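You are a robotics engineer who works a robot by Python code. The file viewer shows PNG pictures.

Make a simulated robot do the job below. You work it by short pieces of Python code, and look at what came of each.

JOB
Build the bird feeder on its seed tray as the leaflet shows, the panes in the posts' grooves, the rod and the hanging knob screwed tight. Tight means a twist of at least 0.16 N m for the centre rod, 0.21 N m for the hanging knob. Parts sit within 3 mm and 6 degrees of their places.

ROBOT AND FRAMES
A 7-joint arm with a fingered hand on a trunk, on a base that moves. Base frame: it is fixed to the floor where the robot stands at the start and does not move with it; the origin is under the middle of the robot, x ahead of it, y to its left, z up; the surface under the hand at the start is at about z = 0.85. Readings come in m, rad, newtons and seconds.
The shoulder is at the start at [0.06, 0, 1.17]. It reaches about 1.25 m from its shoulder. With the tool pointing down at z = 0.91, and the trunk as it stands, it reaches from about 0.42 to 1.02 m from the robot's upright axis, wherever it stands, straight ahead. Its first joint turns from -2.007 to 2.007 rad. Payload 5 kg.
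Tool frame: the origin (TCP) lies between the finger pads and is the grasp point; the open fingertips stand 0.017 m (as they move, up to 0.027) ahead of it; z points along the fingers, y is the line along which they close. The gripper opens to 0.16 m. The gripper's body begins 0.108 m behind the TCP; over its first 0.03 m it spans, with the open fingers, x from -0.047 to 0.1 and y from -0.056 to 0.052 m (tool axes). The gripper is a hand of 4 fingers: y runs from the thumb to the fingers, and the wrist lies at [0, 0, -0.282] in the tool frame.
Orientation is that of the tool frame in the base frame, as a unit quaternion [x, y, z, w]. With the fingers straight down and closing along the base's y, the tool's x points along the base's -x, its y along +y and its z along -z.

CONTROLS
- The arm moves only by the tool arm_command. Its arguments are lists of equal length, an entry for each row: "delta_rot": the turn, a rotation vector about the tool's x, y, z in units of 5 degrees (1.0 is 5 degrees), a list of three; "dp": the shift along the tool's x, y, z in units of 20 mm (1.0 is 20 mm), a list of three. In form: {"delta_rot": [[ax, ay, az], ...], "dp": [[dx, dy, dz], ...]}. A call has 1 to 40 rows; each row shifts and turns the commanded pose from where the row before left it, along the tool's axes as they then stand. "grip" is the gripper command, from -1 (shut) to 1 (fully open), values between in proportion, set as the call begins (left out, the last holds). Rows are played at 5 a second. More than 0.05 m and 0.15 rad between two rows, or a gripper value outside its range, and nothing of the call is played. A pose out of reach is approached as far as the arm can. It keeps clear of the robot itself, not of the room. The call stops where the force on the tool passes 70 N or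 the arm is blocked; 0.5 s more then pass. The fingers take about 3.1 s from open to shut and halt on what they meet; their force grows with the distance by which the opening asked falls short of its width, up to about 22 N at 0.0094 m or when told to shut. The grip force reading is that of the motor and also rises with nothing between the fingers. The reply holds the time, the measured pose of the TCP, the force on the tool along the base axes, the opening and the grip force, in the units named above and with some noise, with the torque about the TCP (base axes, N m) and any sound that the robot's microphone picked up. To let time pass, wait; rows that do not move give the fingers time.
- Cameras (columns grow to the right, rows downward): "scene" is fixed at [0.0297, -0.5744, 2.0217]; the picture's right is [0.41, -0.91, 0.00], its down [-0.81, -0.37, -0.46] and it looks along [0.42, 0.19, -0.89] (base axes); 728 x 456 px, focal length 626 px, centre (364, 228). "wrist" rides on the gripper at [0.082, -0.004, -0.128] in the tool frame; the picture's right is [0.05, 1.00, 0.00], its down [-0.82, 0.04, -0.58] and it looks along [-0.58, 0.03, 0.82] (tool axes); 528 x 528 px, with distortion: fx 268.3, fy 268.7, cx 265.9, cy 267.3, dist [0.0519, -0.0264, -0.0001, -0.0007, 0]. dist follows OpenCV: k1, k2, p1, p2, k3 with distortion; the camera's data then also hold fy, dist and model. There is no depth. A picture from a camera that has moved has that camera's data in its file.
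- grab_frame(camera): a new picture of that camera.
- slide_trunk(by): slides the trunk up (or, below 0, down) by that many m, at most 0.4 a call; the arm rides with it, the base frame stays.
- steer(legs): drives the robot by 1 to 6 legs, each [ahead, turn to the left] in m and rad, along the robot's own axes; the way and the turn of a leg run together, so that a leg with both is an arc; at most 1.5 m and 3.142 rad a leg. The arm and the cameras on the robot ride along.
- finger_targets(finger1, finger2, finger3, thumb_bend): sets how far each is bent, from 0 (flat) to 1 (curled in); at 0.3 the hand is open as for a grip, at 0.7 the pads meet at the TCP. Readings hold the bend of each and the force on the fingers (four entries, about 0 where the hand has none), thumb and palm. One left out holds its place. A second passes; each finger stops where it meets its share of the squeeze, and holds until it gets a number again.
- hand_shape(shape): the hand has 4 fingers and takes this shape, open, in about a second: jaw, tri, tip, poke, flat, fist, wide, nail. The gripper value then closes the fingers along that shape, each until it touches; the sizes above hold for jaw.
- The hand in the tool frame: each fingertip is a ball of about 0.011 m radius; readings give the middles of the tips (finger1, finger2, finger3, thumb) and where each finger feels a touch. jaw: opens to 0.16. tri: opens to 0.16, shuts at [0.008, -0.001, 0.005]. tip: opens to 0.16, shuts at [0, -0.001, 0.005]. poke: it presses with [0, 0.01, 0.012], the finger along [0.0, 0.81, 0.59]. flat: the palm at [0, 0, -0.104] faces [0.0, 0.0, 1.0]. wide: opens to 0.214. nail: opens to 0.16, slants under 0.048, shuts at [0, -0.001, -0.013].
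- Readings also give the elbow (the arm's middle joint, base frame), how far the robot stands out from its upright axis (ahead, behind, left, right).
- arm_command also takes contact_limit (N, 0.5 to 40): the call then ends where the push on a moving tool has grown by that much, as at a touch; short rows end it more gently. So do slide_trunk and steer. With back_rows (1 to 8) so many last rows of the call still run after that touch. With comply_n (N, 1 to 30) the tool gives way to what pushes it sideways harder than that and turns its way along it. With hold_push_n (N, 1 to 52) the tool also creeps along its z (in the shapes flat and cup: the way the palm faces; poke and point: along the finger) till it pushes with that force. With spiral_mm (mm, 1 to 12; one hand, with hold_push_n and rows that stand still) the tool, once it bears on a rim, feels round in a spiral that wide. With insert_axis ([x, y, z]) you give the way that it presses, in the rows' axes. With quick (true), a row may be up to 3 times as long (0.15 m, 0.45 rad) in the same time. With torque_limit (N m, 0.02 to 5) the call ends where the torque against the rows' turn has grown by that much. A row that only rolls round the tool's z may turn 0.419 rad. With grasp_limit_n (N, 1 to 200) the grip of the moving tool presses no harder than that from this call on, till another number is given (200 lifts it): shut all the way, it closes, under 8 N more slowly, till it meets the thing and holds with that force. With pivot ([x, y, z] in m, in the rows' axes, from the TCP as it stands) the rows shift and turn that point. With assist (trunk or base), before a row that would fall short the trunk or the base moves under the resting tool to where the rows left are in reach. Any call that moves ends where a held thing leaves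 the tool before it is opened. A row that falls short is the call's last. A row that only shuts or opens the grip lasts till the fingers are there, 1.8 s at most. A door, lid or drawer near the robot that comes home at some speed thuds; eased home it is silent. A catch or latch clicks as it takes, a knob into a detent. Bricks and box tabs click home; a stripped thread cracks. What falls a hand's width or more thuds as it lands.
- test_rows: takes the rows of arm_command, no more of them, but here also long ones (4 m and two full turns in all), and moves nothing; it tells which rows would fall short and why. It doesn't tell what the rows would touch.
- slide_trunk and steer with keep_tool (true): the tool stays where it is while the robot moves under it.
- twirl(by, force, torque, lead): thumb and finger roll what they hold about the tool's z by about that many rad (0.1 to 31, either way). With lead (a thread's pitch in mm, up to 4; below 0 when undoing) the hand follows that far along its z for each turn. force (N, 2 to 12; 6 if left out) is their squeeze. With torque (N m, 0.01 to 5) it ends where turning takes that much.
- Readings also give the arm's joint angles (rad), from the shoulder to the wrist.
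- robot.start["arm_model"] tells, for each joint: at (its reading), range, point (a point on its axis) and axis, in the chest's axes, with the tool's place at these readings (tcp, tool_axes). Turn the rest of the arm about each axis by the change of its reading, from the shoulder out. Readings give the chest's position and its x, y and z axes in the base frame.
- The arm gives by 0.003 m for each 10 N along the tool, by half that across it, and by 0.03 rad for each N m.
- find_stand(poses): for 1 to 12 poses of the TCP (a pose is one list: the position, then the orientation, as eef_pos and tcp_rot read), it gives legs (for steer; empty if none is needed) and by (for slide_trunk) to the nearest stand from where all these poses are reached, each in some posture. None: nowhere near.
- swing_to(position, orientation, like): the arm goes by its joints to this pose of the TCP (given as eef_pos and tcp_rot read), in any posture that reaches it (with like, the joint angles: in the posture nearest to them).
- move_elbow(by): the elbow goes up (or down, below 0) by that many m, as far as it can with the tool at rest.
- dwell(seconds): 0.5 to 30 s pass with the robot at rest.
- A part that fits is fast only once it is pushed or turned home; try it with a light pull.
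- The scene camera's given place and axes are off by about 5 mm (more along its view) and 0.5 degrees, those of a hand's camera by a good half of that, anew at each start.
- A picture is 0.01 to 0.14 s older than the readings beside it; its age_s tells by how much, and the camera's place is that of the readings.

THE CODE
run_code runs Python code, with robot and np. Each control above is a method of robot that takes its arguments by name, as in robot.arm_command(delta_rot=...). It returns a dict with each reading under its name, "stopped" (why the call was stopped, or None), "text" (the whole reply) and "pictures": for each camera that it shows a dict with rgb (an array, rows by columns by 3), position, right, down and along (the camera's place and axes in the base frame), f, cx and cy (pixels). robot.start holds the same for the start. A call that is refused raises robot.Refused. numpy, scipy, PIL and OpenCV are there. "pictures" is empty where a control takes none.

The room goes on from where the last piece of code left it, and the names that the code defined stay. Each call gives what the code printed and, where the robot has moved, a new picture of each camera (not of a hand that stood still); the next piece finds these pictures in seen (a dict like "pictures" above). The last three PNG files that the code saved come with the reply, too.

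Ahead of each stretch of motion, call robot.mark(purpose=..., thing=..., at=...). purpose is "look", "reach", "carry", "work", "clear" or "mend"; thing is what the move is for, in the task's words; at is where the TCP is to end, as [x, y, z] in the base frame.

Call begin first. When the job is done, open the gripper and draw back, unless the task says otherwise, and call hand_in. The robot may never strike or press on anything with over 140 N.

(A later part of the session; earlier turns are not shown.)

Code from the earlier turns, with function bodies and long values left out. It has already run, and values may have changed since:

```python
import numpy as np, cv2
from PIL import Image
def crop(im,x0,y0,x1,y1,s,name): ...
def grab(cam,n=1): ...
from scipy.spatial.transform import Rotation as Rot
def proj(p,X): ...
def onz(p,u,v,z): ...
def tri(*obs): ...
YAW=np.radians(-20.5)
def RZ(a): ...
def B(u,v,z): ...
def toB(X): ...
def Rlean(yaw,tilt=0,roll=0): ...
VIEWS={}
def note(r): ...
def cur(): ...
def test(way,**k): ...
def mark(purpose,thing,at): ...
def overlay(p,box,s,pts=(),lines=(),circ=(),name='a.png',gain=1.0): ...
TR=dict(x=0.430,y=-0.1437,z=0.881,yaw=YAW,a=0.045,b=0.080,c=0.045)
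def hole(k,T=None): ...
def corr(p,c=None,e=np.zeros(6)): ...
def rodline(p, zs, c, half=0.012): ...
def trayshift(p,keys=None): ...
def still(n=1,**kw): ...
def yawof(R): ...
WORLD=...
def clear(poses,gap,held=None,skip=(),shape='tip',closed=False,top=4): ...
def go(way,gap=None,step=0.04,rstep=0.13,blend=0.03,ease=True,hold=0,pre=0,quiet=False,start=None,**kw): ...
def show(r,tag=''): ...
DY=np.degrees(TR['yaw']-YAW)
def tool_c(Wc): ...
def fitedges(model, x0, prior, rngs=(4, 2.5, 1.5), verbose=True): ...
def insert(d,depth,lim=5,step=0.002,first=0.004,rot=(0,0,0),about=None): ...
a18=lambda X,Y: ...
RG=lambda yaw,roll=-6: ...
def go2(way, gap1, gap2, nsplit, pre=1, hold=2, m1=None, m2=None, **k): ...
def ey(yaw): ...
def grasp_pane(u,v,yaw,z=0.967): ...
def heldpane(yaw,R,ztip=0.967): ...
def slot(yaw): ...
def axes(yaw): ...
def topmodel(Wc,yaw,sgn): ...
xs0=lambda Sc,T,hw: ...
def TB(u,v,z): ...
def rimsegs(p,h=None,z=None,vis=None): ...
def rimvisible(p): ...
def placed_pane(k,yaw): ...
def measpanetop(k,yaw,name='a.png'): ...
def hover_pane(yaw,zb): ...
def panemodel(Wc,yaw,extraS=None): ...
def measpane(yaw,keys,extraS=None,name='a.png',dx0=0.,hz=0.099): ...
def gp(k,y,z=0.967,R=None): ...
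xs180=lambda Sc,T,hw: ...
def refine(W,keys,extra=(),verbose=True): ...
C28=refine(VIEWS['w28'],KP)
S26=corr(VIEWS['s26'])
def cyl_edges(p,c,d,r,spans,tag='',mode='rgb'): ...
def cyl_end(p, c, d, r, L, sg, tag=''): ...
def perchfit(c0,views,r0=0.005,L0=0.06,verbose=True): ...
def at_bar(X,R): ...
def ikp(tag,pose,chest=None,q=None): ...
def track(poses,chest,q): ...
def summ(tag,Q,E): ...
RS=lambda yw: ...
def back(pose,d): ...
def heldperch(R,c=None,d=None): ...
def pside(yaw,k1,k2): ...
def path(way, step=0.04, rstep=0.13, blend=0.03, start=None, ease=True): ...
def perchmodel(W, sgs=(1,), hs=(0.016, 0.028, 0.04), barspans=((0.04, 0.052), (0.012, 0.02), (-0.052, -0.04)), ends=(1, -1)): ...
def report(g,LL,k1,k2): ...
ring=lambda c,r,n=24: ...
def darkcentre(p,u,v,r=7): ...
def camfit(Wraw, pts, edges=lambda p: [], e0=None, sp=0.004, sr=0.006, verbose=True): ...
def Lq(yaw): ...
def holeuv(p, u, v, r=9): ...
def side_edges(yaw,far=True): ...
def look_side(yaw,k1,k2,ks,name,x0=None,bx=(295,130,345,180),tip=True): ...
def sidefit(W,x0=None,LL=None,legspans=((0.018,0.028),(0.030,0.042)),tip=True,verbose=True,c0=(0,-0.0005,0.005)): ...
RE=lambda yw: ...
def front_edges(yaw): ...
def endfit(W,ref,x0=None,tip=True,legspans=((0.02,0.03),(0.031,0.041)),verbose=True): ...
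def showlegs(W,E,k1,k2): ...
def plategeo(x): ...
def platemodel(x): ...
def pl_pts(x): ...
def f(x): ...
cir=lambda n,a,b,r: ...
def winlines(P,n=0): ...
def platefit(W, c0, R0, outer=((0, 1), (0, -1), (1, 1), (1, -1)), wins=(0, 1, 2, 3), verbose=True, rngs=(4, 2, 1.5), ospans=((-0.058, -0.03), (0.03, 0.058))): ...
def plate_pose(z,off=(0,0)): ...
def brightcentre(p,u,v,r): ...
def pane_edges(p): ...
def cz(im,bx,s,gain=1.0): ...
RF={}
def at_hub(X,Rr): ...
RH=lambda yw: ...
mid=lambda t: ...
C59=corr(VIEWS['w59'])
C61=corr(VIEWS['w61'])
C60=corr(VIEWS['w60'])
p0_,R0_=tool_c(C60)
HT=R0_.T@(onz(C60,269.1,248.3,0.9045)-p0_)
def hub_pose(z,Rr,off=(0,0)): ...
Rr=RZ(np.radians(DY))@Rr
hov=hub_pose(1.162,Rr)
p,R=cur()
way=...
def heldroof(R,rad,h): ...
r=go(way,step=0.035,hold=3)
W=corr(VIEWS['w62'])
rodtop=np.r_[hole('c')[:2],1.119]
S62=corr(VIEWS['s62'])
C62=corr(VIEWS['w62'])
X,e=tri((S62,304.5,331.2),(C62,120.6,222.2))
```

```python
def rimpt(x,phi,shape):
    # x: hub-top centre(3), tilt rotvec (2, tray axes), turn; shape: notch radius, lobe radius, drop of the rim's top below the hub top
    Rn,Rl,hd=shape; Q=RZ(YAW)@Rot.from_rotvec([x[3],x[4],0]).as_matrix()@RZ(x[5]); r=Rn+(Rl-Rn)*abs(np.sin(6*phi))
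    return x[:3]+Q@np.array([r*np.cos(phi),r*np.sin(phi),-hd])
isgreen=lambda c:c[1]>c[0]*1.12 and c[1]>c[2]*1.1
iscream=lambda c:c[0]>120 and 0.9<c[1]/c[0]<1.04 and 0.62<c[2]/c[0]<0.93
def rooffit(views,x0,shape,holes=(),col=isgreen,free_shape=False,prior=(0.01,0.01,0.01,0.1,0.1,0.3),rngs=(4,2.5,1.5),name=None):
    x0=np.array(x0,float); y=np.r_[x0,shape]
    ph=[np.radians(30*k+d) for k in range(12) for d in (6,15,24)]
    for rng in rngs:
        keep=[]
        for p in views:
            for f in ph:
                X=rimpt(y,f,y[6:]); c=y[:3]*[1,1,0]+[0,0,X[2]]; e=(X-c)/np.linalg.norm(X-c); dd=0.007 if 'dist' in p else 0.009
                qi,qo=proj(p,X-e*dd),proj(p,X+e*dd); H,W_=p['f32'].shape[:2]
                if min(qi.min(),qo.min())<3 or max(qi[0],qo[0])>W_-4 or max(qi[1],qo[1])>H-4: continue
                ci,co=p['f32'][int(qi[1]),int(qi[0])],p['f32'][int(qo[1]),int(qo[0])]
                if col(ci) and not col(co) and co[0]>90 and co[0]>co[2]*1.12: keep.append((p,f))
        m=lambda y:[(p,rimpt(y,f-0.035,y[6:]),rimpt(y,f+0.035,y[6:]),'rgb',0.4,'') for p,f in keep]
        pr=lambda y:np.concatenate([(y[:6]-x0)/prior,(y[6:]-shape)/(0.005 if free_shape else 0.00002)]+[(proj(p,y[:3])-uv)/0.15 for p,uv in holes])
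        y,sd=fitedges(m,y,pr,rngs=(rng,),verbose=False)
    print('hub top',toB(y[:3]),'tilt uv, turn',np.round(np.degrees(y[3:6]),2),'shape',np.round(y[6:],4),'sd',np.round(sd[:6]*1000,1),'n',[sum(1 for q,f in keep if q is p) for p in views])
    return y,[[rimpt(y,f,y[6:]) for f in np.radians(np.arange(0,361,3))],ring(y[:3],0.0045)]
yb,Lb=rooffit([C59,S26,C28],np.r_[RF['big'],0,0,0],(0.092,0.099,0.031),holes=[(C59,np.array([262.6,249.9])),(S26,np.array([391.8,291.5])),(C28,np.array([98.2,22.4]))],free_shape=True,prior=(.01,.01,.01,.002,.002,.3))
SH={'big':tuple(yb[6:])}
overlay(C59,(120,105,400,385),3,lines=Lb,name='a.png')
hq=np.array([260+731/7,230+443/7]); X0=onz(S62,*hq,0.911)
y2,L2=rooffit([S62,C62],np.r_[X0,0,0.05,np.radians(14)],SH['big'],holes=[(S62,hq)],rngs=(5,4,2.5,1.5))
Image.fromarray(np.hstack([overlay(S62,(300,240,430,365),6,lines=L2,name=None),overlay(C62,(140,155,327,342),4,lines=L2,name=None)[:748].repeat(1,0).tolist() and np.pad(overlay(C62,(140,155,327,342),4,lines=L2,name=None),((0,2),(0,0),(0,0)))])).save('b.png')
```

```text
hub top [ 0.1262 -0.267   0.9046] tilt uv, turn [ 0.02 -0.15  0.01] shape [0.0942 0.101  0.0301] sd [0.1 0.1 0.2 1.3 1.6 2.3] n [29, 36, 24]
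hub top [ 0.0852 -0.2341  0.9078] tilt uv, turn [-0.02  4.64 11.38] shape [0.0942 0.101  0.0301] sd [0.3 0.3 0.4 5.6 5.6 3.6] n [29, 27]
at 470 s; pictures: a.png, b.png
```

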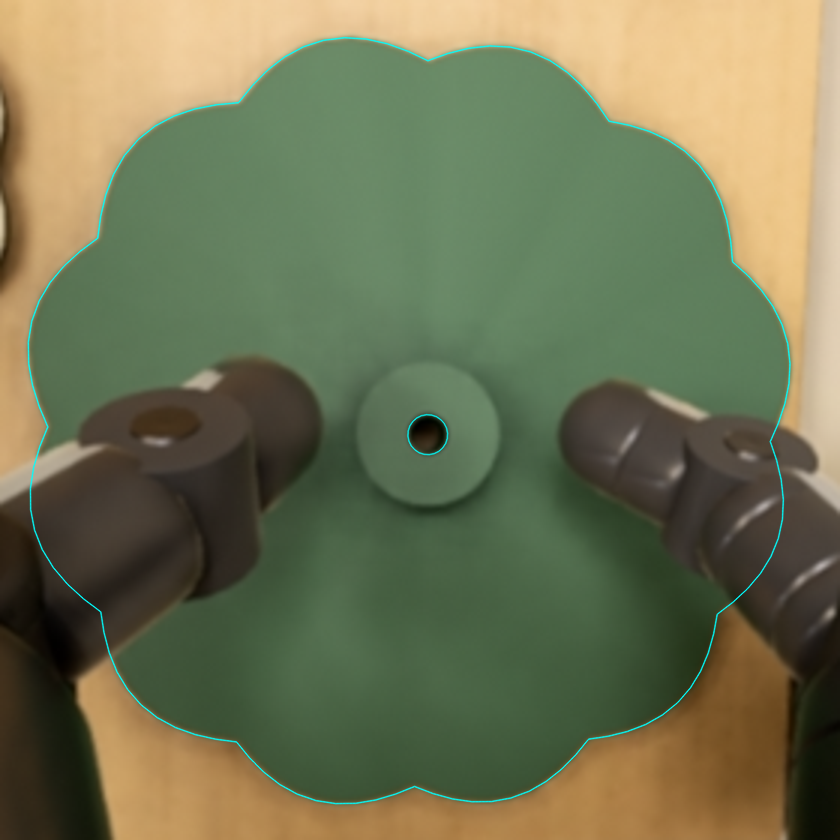

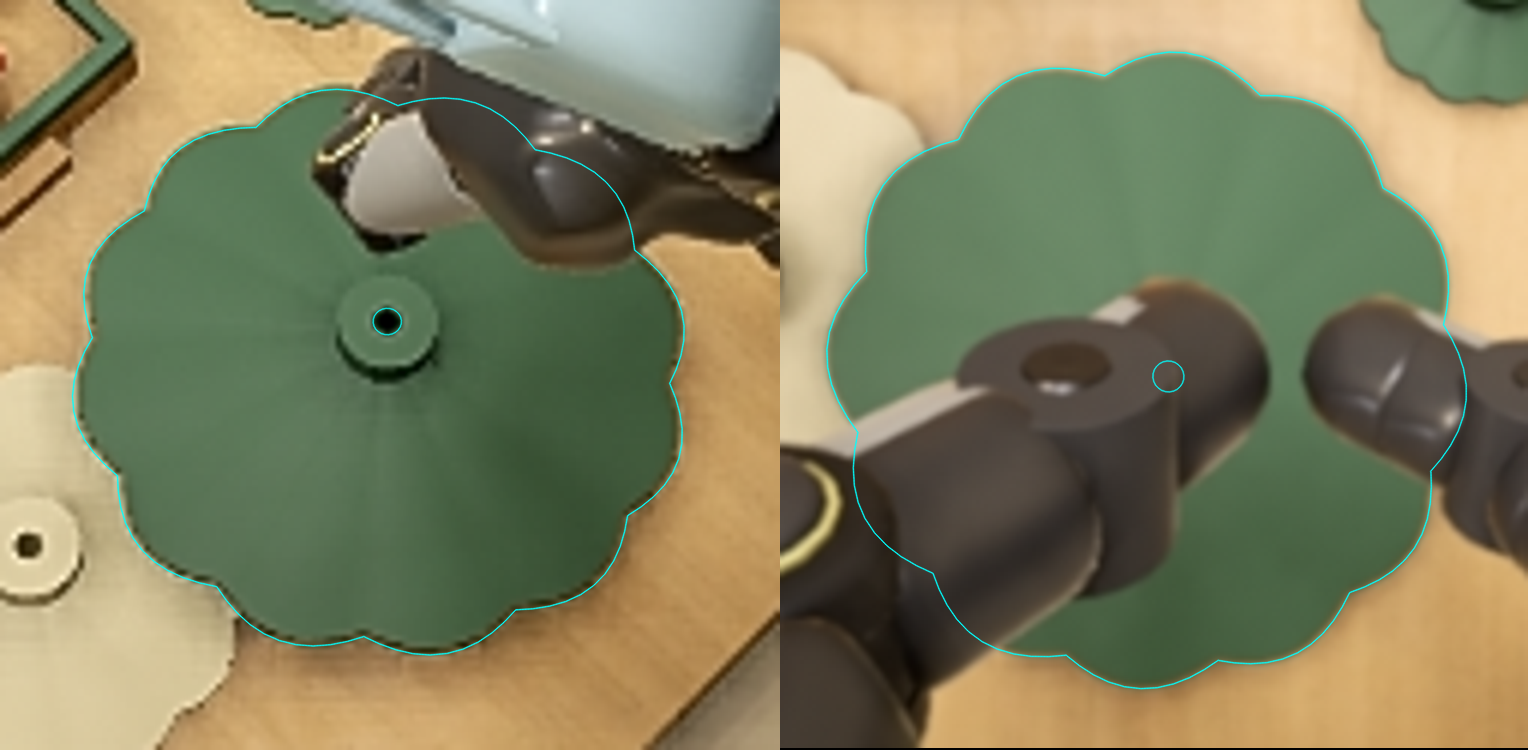

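```python
def roofR(y): return RZ(YAW)@Rot.from_rotvec([y[3],y[4],0]).as_matrix()@RZ(y[5])@RZ(YAW).T
Rn0=Rlean(90,0,0); Rg=roofR(np.r_[y2[:3],0,np.radians(4.0),y2[5]])@Rn0
top=y2[:3]+[0,0,0.002]; hv=(top+Rg@np.array([0,0,-0.03]),Rg)
print(test([hv])['text'][:100])
mark('mend','big roof',top)
r=note(robot.hand_shape(shape='nail')); print(r['fingertips'],r['finger_gap'])
r=go([(hv[0]+[0,0,0.04],Rg),hv+(0.012,)],gap=0.042,step=0.02,rstep=0.08,hold=2); print(r['fingertips'])
VIEWS['w63']=grab('wrist',4); VIEWS['s63']=grab('scene',4); C63=corr(VIEWS['w63']); S63=corr(VIEWS['s63'])
crop(VIEWS['w63']['rgb'],150,150,390,320,5,'a.png')
```

```text
every row is in reach
fingertips at the last pose, as now bent (base frame): [[0.564, -0.387, 0.944]
[[0.0295, 0.1247, -0.015], [0.0008, 0.0877, 0.0073], [-0.0302, 0.1248, -0.0138], [0.0006, -0.086, 0.0076]] 0.159
 t 474.9 stop:  | tips [ 0.0851 -0.2329  0.9363] yaw 101.6 F [0.7, 0.8, 0.8] M [-0.01, 0.02, 0.0] gap 0.0379 ff [0.0, 0.0, 0.0, 0.0, 0.1, 0.1] q [-0.13  1.15 -1.23  1.67 -2.04 -1.26  1.92]
    {'mean force': [0.1, -0.08, -0.33]}
[[0.0298, 0.1203, -0.0118], [-0.0002, 0.0286, -0.0118], [-0.0296, 0.1218, -0.0126], [-0.0004, -0.0319, -0.0146]]
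at 475 s; pictures: scene, wrist, a.png
```

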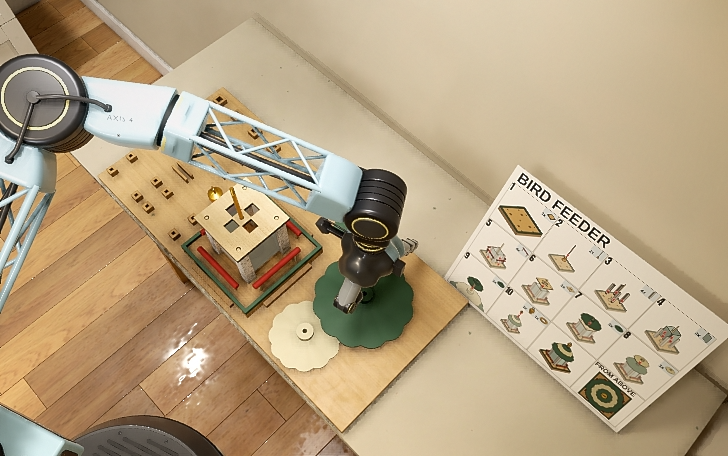

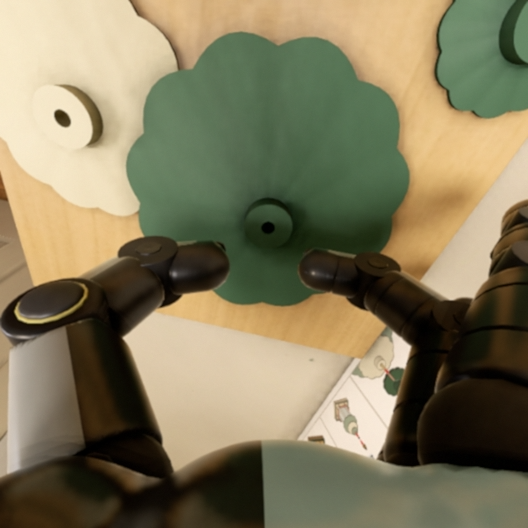

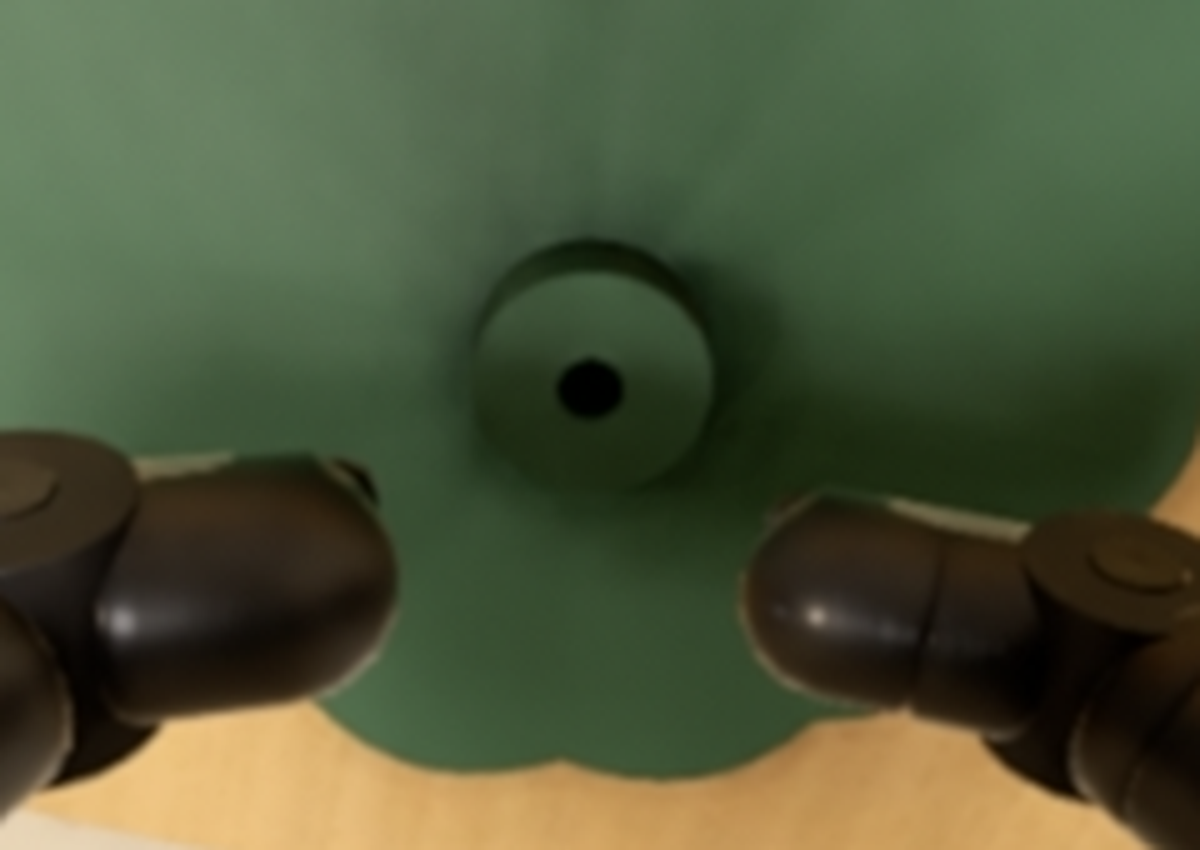

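```python
h63=np.array([150+591/5,150+388/5])
y3,L3=rooffit([S62,C62,C63],y2[:6],SH['big'],holes=[(S62,hq),(C63,h63)],rngs=(5,4,2.5,1.5))
y4,L4=rooffit([C63],y3[:6],SH['big'],holes=[(C63,h63)],rngs=(3,2,1.5),prior=(0.003,0.003,0.003,0.1,0.1,0.3))
p,R=tool_c(C63); print('hub top in tool',R.T@(y4[:3]-p),R.T@(y3[:3]-p),'axis',R.T@roofR(y4)[:,2])
overlay(C63,(115,20,425,320),3,lines=L4);
```

```text
hub top [ 0.085  -0.2329  0.9093] tilt uv, turn [ 0.12  3.62 11.49] shape [0.0942 0.101  0.0301] sd [0.1 0.2 0.3 4.3 2.7 2.3] n [29, 27, 28]
hub top [ 0.0851 -0.2329  0.9099] tilt uv, turn [ 0.39  3.55 11.42] shape [0.0942 0.101  0.0301] sd [0.1 0.2 0.2 3.4 2.  2.1] n [28]
hub top in tool [-0.0005  0.0001  0.0314] [-0.0005  0.      0.032 ] axis [-0.0008 -0.0024 -1.    ]
at 475 s; pictures: a.png
```

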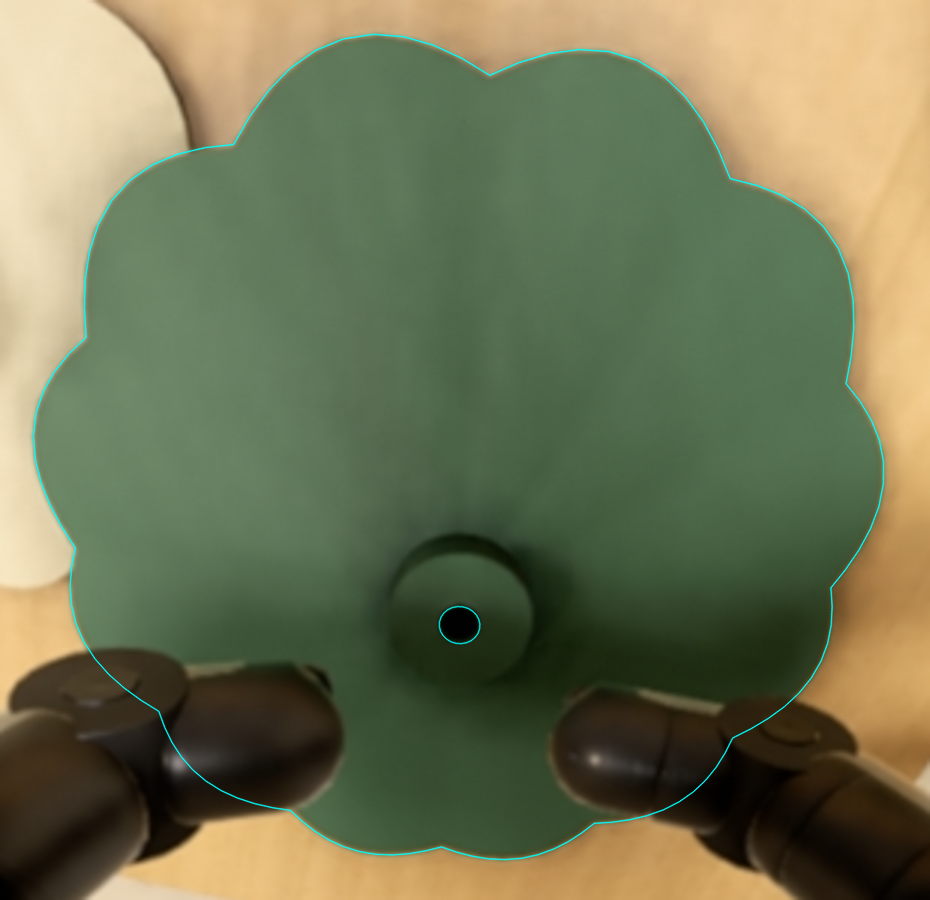

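```python
p,R=cur(); d=R@np.array([-0.0005,0.0008,0]); z=R[:,2]
mark('mend','big roof',p+d+z*0.045)
r=go([(p+d+z*0.02,R,0.01),(p+d+z*0.037,R,0.005),(p+d+z*0.051,R,0.002)],contact_limit=2.5,blend=0.01,gap=0.046); print(r.get('touch'),r['fingertips'])
VIEWS['w64']=grab('wrist',4); C64=corr(VIEWS['w64'])
y5,L5=rooffit([C64],y4[:6],SH['big'],rngs=(4,2,1.5),prior=(0.003,0.003,0.003,0.05,0.05,0.3))
p,R=tool_c(C64); print('hub top in tool',R.T@(y5[:3]-p),'axis',R.T@roofR(y5)[:,2])
overlay(C64,(190,200,350,320),7,lines=L5,gain=1.6);
```

```text
t 479.0 stop: stopped in row 15: the force on the tool changed by as much as was ask | tips [ 0.0823 -0.2339  0.8861] yaw 101.5 F [0.8, -0.5, 2.0] M [-0.02, -0.04, 0.0] gap 0.0438 ff [0.0, 1.9, 0.1, 0.1, 0.1, 0.0] q [-0.12  1.2  -1.18  1.68 -1.99 -1.21  1.9 ]
[None, [0.0051, 0.0268, -0.0011], None, None] [[0.0294, 0.1237, -0.0152], [-0.0001, 0.0329, -0.012], [-0.0297, 0.1254, -0.015], [0.0008, -0.0355, -0.0142]]
hub top [ 0.0849 -0.2329  0.9096] tilt uv, turn [ 0.53  3.66 11.4 ] shape [0.0942 0.101  0.0301] sd [0.2 0.1 0.1 2.  2.3 1.5] n [26]
hub top in tool [ 0.0009 -0.0002 -0.0186] axis [-0.0048 -0.0026 -1.    ]
at 479 s; pictures: scene, wrist, a.png
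```

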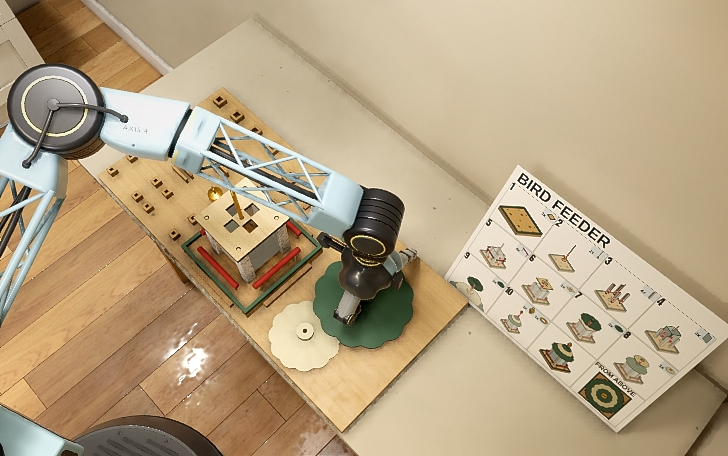

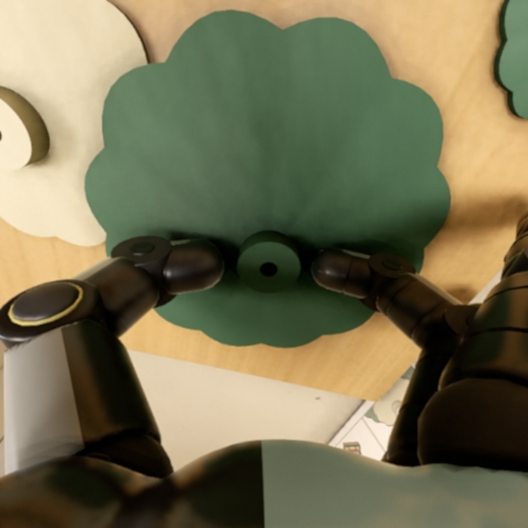

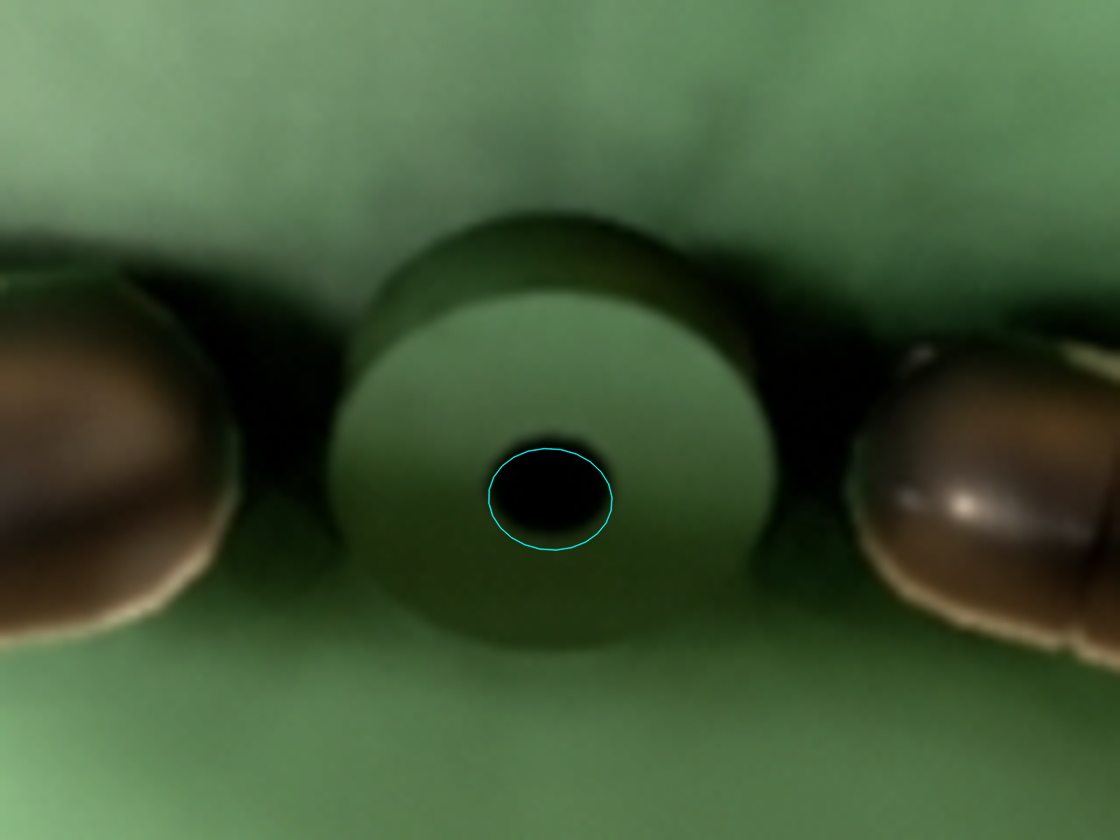

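```python
r=still(1,grip=-1,grasp_limit_n=12); show(r); print(r.get('touch'),r['fingertips'])
r=still(2); show(r); print(r.get('touch'),r['fingertips'])
VIEWS['w65']=grab('wrist',4); C65=corr(VIEWS['w65']); overlay(C65,(190,200,350,320),7,gain=1.6);
```

```text
t 479.9 stop:  | tips [ 0.0846 -0.233   0.8872] yaw 101.6 F [1.9, -0.7, 4.2] M [0.04, -0.09, -0.01] gap 0.0329 ff [0.1, 4.2, 0.0, 0.0, 0.3, 0.0] q [-0.12  1.2  -1.19  1.68 -1.99 -1.21  1.9 ]
    {'mean force': [0.73, -0.23, 2.32]}
[None, [0.0032, 0.0182, -0.0029], None, None] [[0.0294, 0.1237, -0.0152], [0.0002, 0.0247, -0.0118], [-0.0297, 0.1254, -0.015], [-0.0001, -0.031, -0.0142]]
 t 480.9 stop:  | tips [ 0.0828 -0.2352  0.8862] yaw 101.6 F [1.2, -0.5, 2.6] M [0.0, 0.04, -0.03] gap 0.0285 ff [0.0, 11.2, 0.0, 0.0, 9.8, 0.0] q [-0.12  1.2  -1.19  1.68 -1.99 -1.21  1.9 ]
    {'mean force': [2.12, -0.47, 2.69]}
[None, [0.0006, 0.0152, -0.0121], None, [0.0004, -0.0171, -0.0115]] [[0.0292, 0.1072, -0.0024], [0.0001, 0.0231, -0.013], [-0.0299, 0.1066, -0.0014], [-0.0003, -0.0267, -0.0153]]
at 481 s; pictures: scene, wrist, a.png
```

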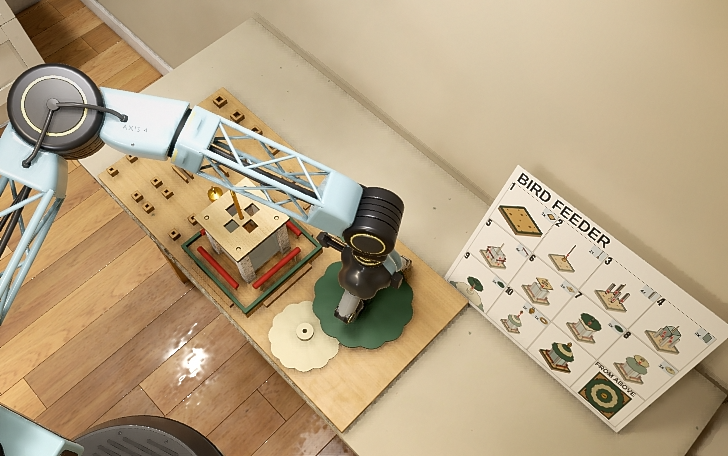

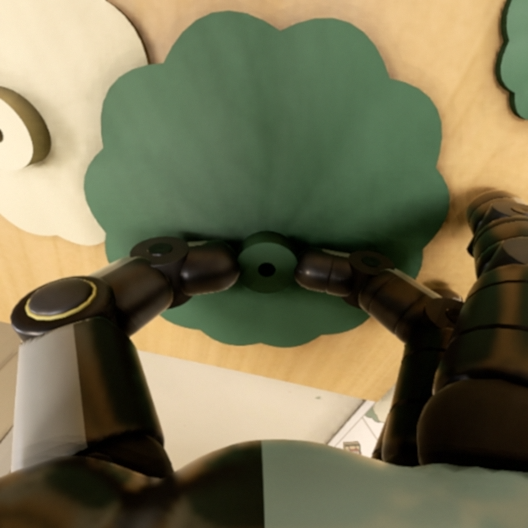

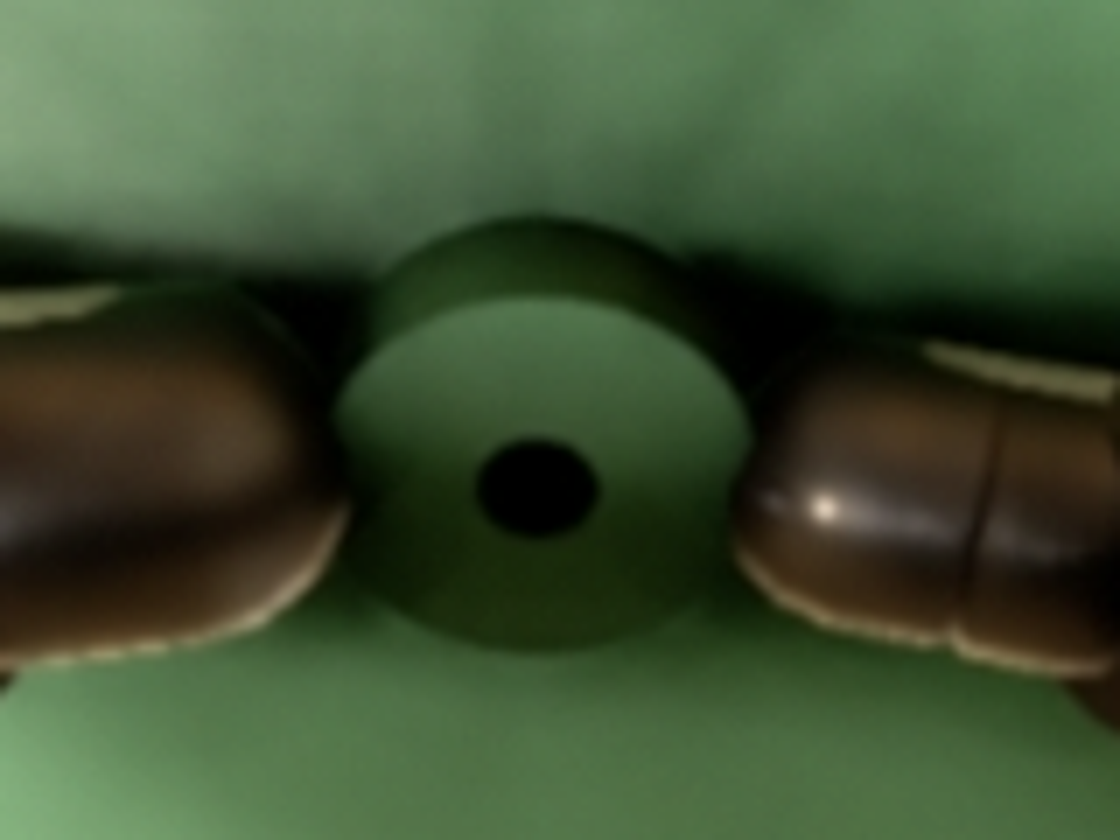

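```python
p,R=cur(); mark('mend','big roof',p+[0,0,0.035])
r=go([(p+[0,0,0.004],R,0.002),(p+[0,0,0.035],R,0.01)],blend=0.01,hold=2); print(r.get('touch'),r['fingertips'])
VIEWS['w66']=grab('wrist',4); C66=corr(VIEWS['w66']); SH['big']=(0.0942,0.101,0.0285)
def holefind(p,u,v,r=8):
    g=cv2.resize(p['f32'][...,1].astype(np.float32),None,fx=4,fy=4,interpolation=cv2.INTER_CUBIC); yy,xx=(np.mgrid[:g.shape[0],:g.shape[1]]+0.5)/4
    for it in range(3):
        m=np.hypot(xx-u,(yy-v)*1.15)<r*1.45; lo,hi=np.percentile(g[m],[10,70]); w=np.clip(0.6-(g-lo)/(hi-lo),0,0.3)*m; u,v=(w*xx).sum()/w.sum(),(w*yy).sum()/w.sum()
    return np.array([u,v])
def roof_in_hand(W,k,yt,col=isgreen,rngs=(4,2,1.5)):
    # yt: (hub top in tool, roof axes in tool) -> refit
    p,R=tool_c(W); Q=RZ(YAW).T@R@yt[1]; zz=Q[:,2]; tv=np.cross([0,0,1.],zz); T=Rot.from_rotvec(tv).as_matrix(); turn=Rot.from_matrix(T.T@Q).as_rotvec()[2]
    x0=np.r_[p+R@yt[0],tv[:2],turn]; hq=holefind(W,*proj(W,x0[:3]))
    y,Ls=rooffit([W],x0,SH[k],holes=[(W,hq)],col=col,rngs=rngs,prior=(0.003,0.003,0.003,0.05,0.05,0.3))
    Rw=RZ(YAW)@Rot.from_rotvec([y[3],y[4],0]).as_matrix()@RZ(y[5]); out=(R.T@(y[:3]-p),R.T@Rw); print('in tool',np.round(out[0]*1000,1),'axis',np.round(out[1][:,2],4)); return y,Ls,out
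p,R=tool_c(C65); yt=(R.T@(y5[:3]-p)+[0,0,0.0015],R.T@RZ(YAW)@Rot.from_rotvec([y5[3],y5[4],0]).as_matrix()@RZ(y5[5]))
_,_,yt65=roof_in_hand(C65,'big',yt); y66,L66,yt66=roof_in_hand(C66,'big',yt65)
overlay(C66,(75,0,460,360),3,lines=L66,gain=1.3);
```

```text
t 483.0 stop:  | tips [ 0.0835 -0.2345  0.9206] yaw 101.6 F [-0.5, -0.5, -1.7] M [-0.02, -0.02, -0.03] gap 0.0274 ff [0.3, 8.7, 0.0, 0.1, 9.6, 0.0] q [-0.13  1.17 -1.22  1.68 -2.03 -1.24  1.92]
    {'mean force': [-0.28, -0.08, -1.08]}
[None, [-0.0002, 0.0155, -0.0132], None, [-0.0002, -0.0176, -0.0124]] [[0.0299, 0.0948, 0.0051], [0.0001, 0.0231, -0.013], [-0.0297, 0.0949, 0.004], [-0.0003, -0.0267, -0.0153]]
hub top [ 0.0847 -0.2347  0.9079] tilt uv, turn [ 0.56  3.63 11.53] shape [0.0942 0.101  0.0285] sd [0.1 0.1 0.1 1.3 1.2 1.5] n [26]
in tool [  0.4  -1.1 -16.8] axis [-0.0106 -0.0088 -0.9999]
hub top [ 0.0852 -0.234   0.9416] tilt uv, turn [-0.05  4.51 11.62] shape [0.0942 0.101  0.0285] sd [0.1 0.1 0.1 1.3 1.3 1.6] n [24]
in tool [  0.4  -1.2 -16.1] axis [-0.0028  0.007  -1.    ]
at 483 s; pictures: scene, wrist, a.png
```

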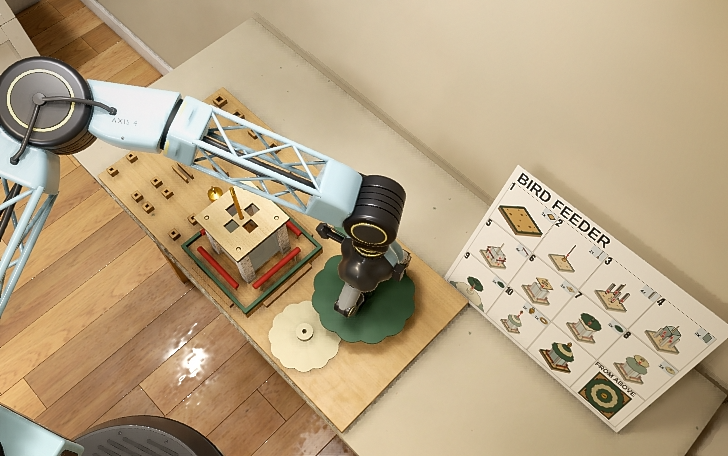

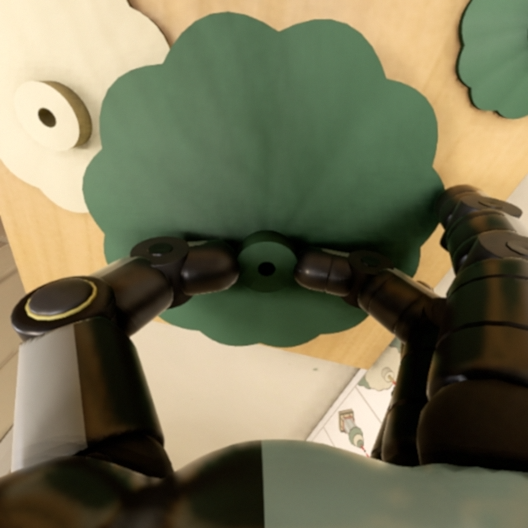

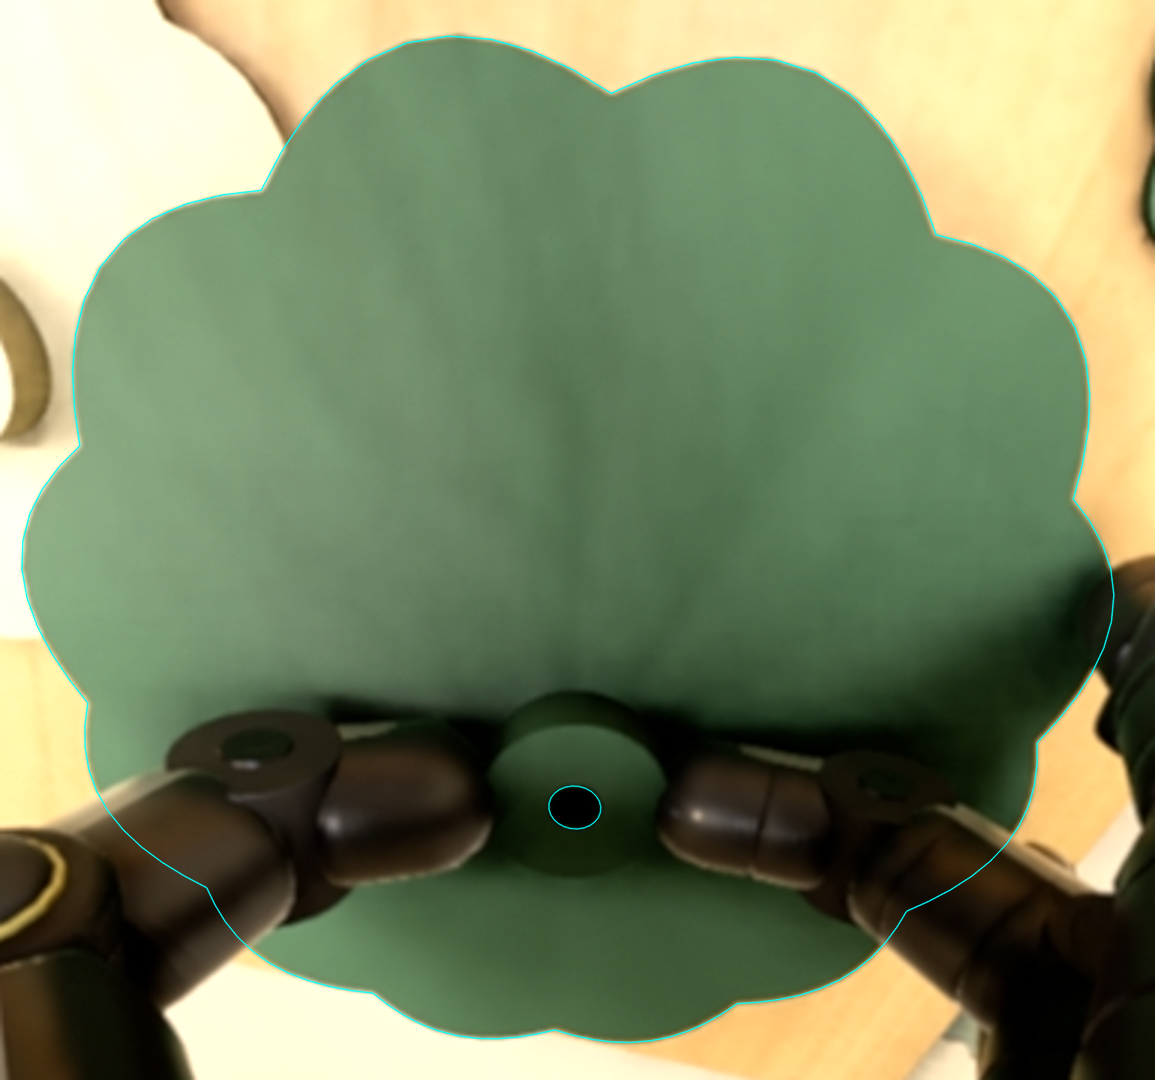

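```python
def roof_pose(yt,z,off=(0,0),turn=0):
    Rw=RZ(TR['yaw']+np.radians(turn)); Rt=Rw@yt[1].T; return (np.r_[hole('c')[:2]+off,z]-Rt@yt[0],Rt)
hov=roof_pose(yt66,1.162); Rr=hov[1]; HT=yt66[0]; p,R=cur(); print(yawof(Rr))
way=[(p+[0,0,0.05],R),(B(0.075,-0.20,1.11)-Rr@HT,Rr),(B(0.045,-0.118,1.176)-Rr@HT,Rr),(hov[0]+[0,0,0.014],Rr),hov+(0.012,)]
clear(path(way,step=0.028),0.027,held=heldroof(Rr,0.1,0.035),closed=True,top=4)
mark('carry','big roof',hov[0])
r=go(way,step=0.028,hold=3); print(r.get('touch'),r['fingertips'])
VIEWS['w67']=grab('wrist',4); VIEWS['s67']=grab('scene',6); C67=corr(VIEWS['w67']); S67=corr(VIEWS['s67'])
y67,L67,yt67=roof_in_hand(C67,'big',yt66)
overlay(S67,(155,110,310,255),7,lines=L67);
```

```text
89.74378573498949
clearance: [('rod', 'held', 15, 18.0), ('rod', 'finger', 18, 18.0), ('hubcream', 'held', 19, 0.0), ('rod', 'thumb', 20, 18.0)] rows 18
 t 487.3 stop:  | tips [-0.0024  0.0002  1.1401] yaw 89.9 F [-0.8, 0.3, -0.9] M [0.01, -0.02, 0.01] gap 0.0272 ff [0.2, 8.7, 0.1, 0.1, 9.4, 0.0] q [-0.76  0.96 -1.64  1.89 -2.17 -1.44  2.39]
    {'mean force': [0.02, 0.13, -1.56]}
[None, [0.0, 0.0154, -0.0132], None, [-0.0004, -0.0171, -0.0128]] [[0.0299, 0.0948, 0.0051], [0.0001, 0.0231, -0.013], [-0.0298, 0.0936, 0.0033], [-0.0003, -0.0267, -0.0153]]
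hub top [-0.0024  0.0011  1.1609] tilt uv, turn [-0.57 -0.13 -0.21] shape [0.0942 0.101  0.0285] sd [0.1 0.1 0.1 1.4 1.5 2.2] n [19]
in tool [  0.9  -1.2 -15.9] axis [ 0.0062  0.0082 -0.9999]
at 487 s; pictures: scene, wrist, a.png
```

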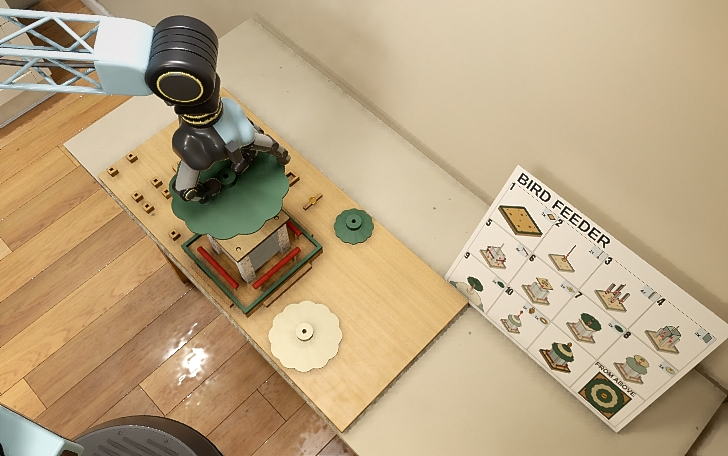

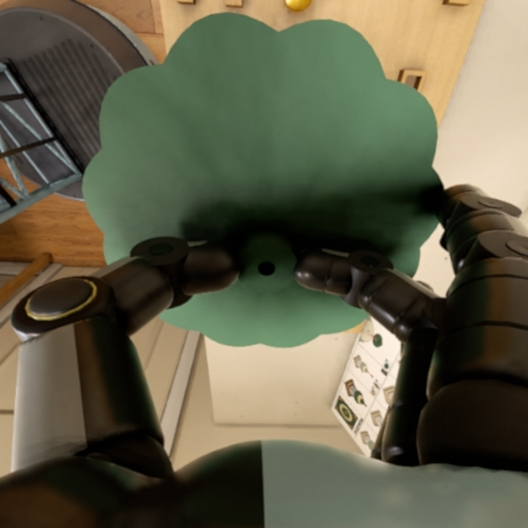

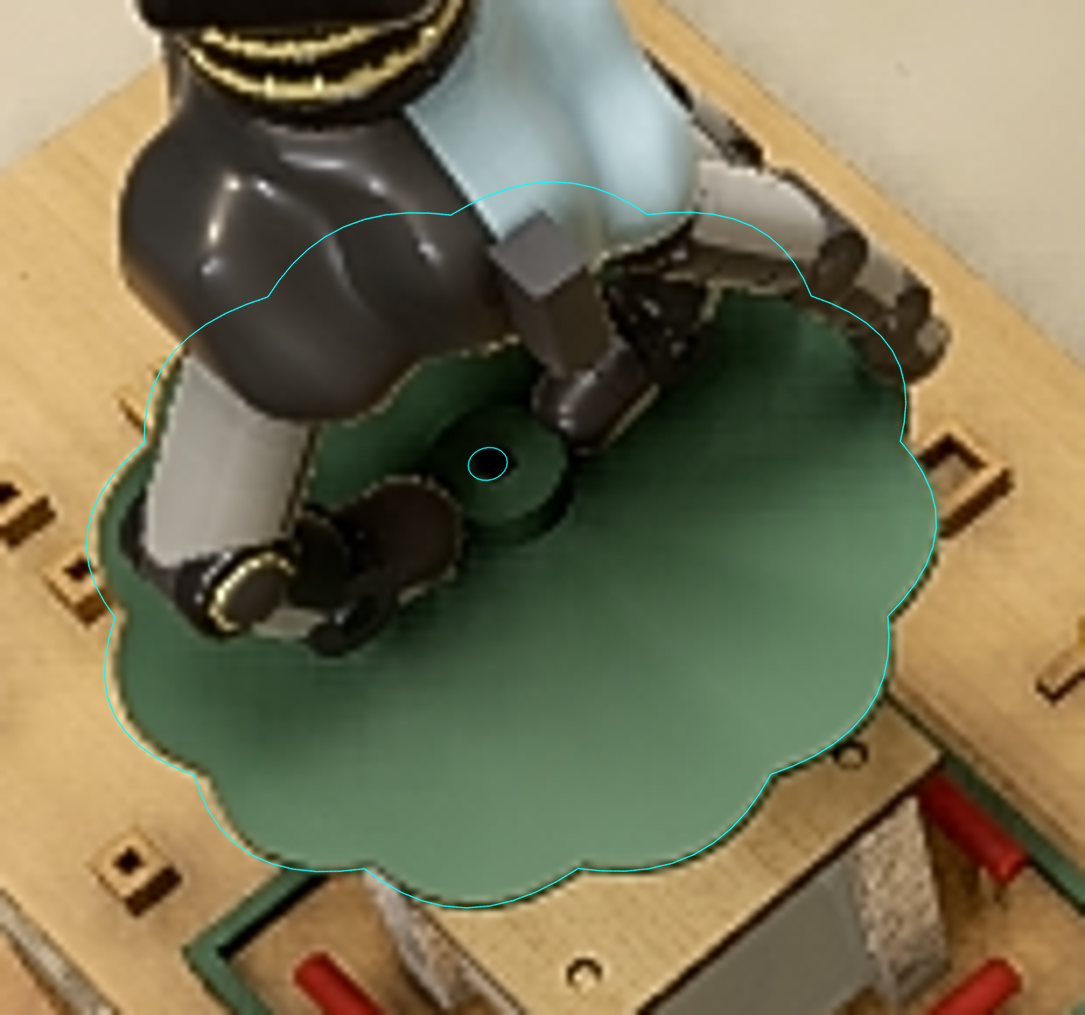

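```python
rodtop=np.r_[hole('c')[:2],1.119]
S58=corr(VIEWS['s58'])
Image.fromarray(np.hstack([overlay(S26,(222,180,242,200),25,lines=[ring(rodtop,0.003),ring(rodtop-[0,0,0.02],0.0035)],name=None),overlay(S67,(215,166,235,186),25,lines=[ring(y67[:3],0.0045),ring(y67[:3],0.016)],name=None,gain=4)])).save('a.png')
print(rodline(S26,[1.03,1.06,1.085,1.105],hole('c')))
hs=holefind(S67,*proj(S67,y67[:3]),r=2.9); print(hs,proj(S67,y67[:3]),'hole at wrist z',toB(onz(S67,*hs,y67[2])),'rod',toB(rodtop))
ys,Ls=rooffit([S67],y67[:6],(0.0937,0.1005,0.0295),holes=[(S67,hs)],prior=(0.005,0.005,0.0005,0.003,0.003,0.02),rngs=(2,1.5))
ys,Ls=rooffit([S67],y67[:6],(0.0937,0.1005,0.0295),prior=(0.005,0.005,0.0005,0.003,0.003,0.02),rngs=(2,1.5))
y0,_=rooffit([S26],yb[:6],(0.0937,0.1005,0.0295),prior=(0.005,0.005,0.0005,0.003,0.003,0.02),rngs=(2,1.5))
overlay(S67,(155,140,310,255),7,lines=Ls,name='b.png');
```

```text
(array([-0.7262,  0.6875,  0.    ]), array([-0.0005, -0.0008, -0.0006, -0.0012]))
[225.569  175.9568] [224.6806 176.2708] hole at wrist z [-0.001   0.0006  1.1609] rod [0.0002 0.0002 1.119 ]
hub top [-0.0011  0.0001  1.161 ] tilt uv, turn [-0.5  -0.15  0.24] shape [0.0937 0.1005 0.0295] sd [0.3 0.4 0.5 3.3 2.9 8.1] n [22]
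hub top [-0.0014 -0.0005  1.1608] tilt uv, turn [-0.51 -0.1  -0.01] shape [0.0937 0.1005 0.0295] sd [0.4 0.4 0.5 3.2 3.  8.2] n [21]
hub top [ 0.1257 -0.2677  0.9045] tilt uv, turn [ 0.05 -0.15  0.08] shape [0.0937 0.1005 0.0295] sd [0.3 0.2 0.5 2.9 2.8 5.6] n [36]
at 487 s; pictures: a.png, b.png
```

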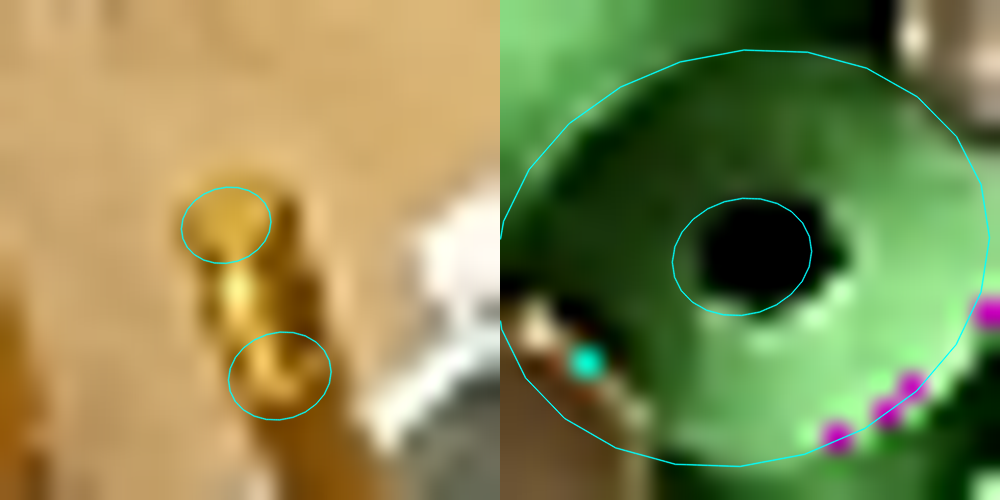

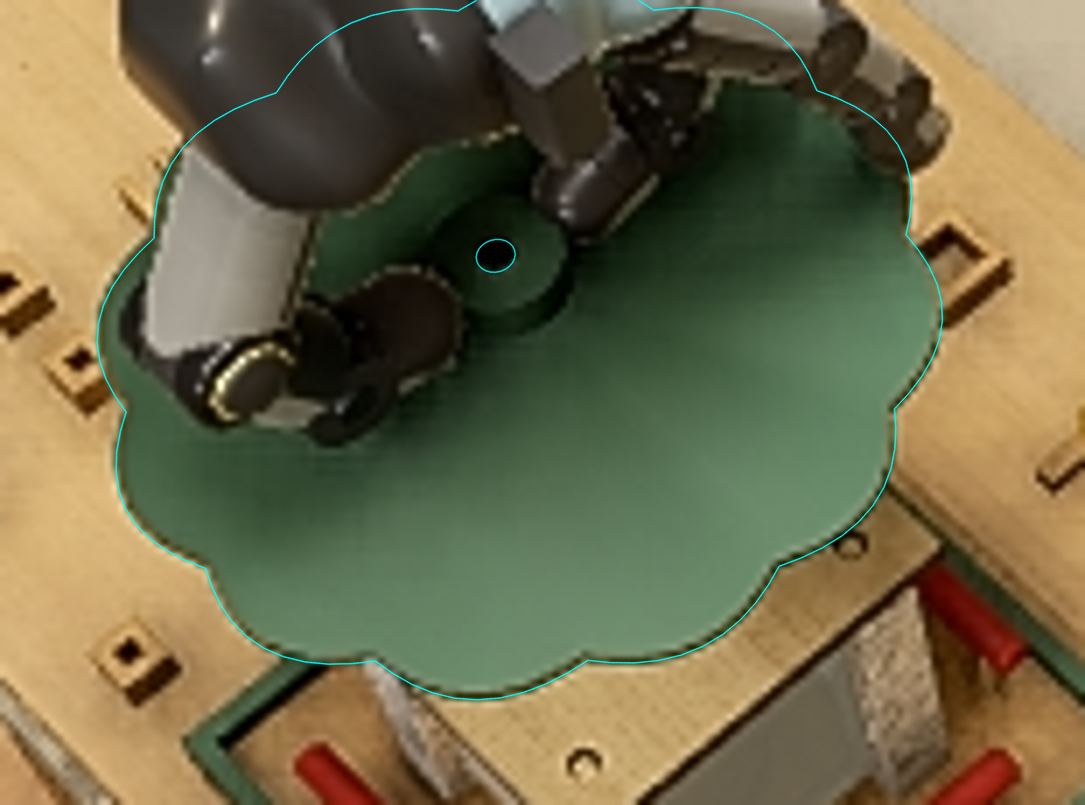

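```python
mark('carry','big roof',roof_pose(yt67,1.05)[0])
r=insert(RZ(YAW)@np.array([0.0020,-0.0002,0]),0.04,lim=2,step=0.0015,first=0.003,rot=(0.45,0.1,0),about=y67[:3]-[0,0,0.034]); print(r.get('touch'))
def look_roof(k,name,yt,col=isgreen):
    VIEWS['w'+name]=grab('wrist',3); VIEWS['s'+name]=grab('scene',5); C=corr(VIEWS['w'+name]); S=corr(VIEWS['s'+name])
    y,Ls,yt=roof_in_hand(C,k,yt,col); hs=holefind(S,*proj(S,y[:3]),r=2.9); print('scene: hole',toB(onz(S,*hs,y[2])))
    u,v=proj(S,y[:3]).astype(int); a,b=proj(C,y[:3]).astype(int)
    Image.fromarray(np.hstack([overlay(S,(u-20,v-20,u+20,v+20),15,lines=Ls[1:],name=None,gain=2.5 if col is isgreen else 1),overlay(C,(a-30,b-30,a+30,b+30),10,name=None,gain=2.5 if col is isgreen else 1)])).save('a.png'); return y,yt
y68,yt68=look_roof('big','68',yt67)
```

```text
t 493.3 stop:  | tips [ 0.0003 -0.0005  1.1013] yaw 89.8 F [0.1, -0.3, -1.0] M [-0.01, -0.02, 0.0] gap 0.0271 ff [0.2, 9.1, 0.2, 0.0, 10.1, 0.0] q [-0.74  0.98 -1.58  1.92 -2.12 -1.39  2.36]
[None, [-0.0004, 0.015, -0.0128], None, [0.0001, -0.0182, -0.013]]
hub top [ 0.0005 -0.0006  1.1226] tilt uv, turn [ 0.56 -0.1  -0.11] shape [0.0942 0.101  0.0285] sd [0.1 0.1 0.1 1.5 1.6 2.3] n [19]
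in tool [ -0.   -1.1 -16.3] axis [-0.0044  0.0081 -1.    ]
scene: hole [0.0012 0.0005 1.1226]
at 493 s; pictures: scene, wrist, a.png
```

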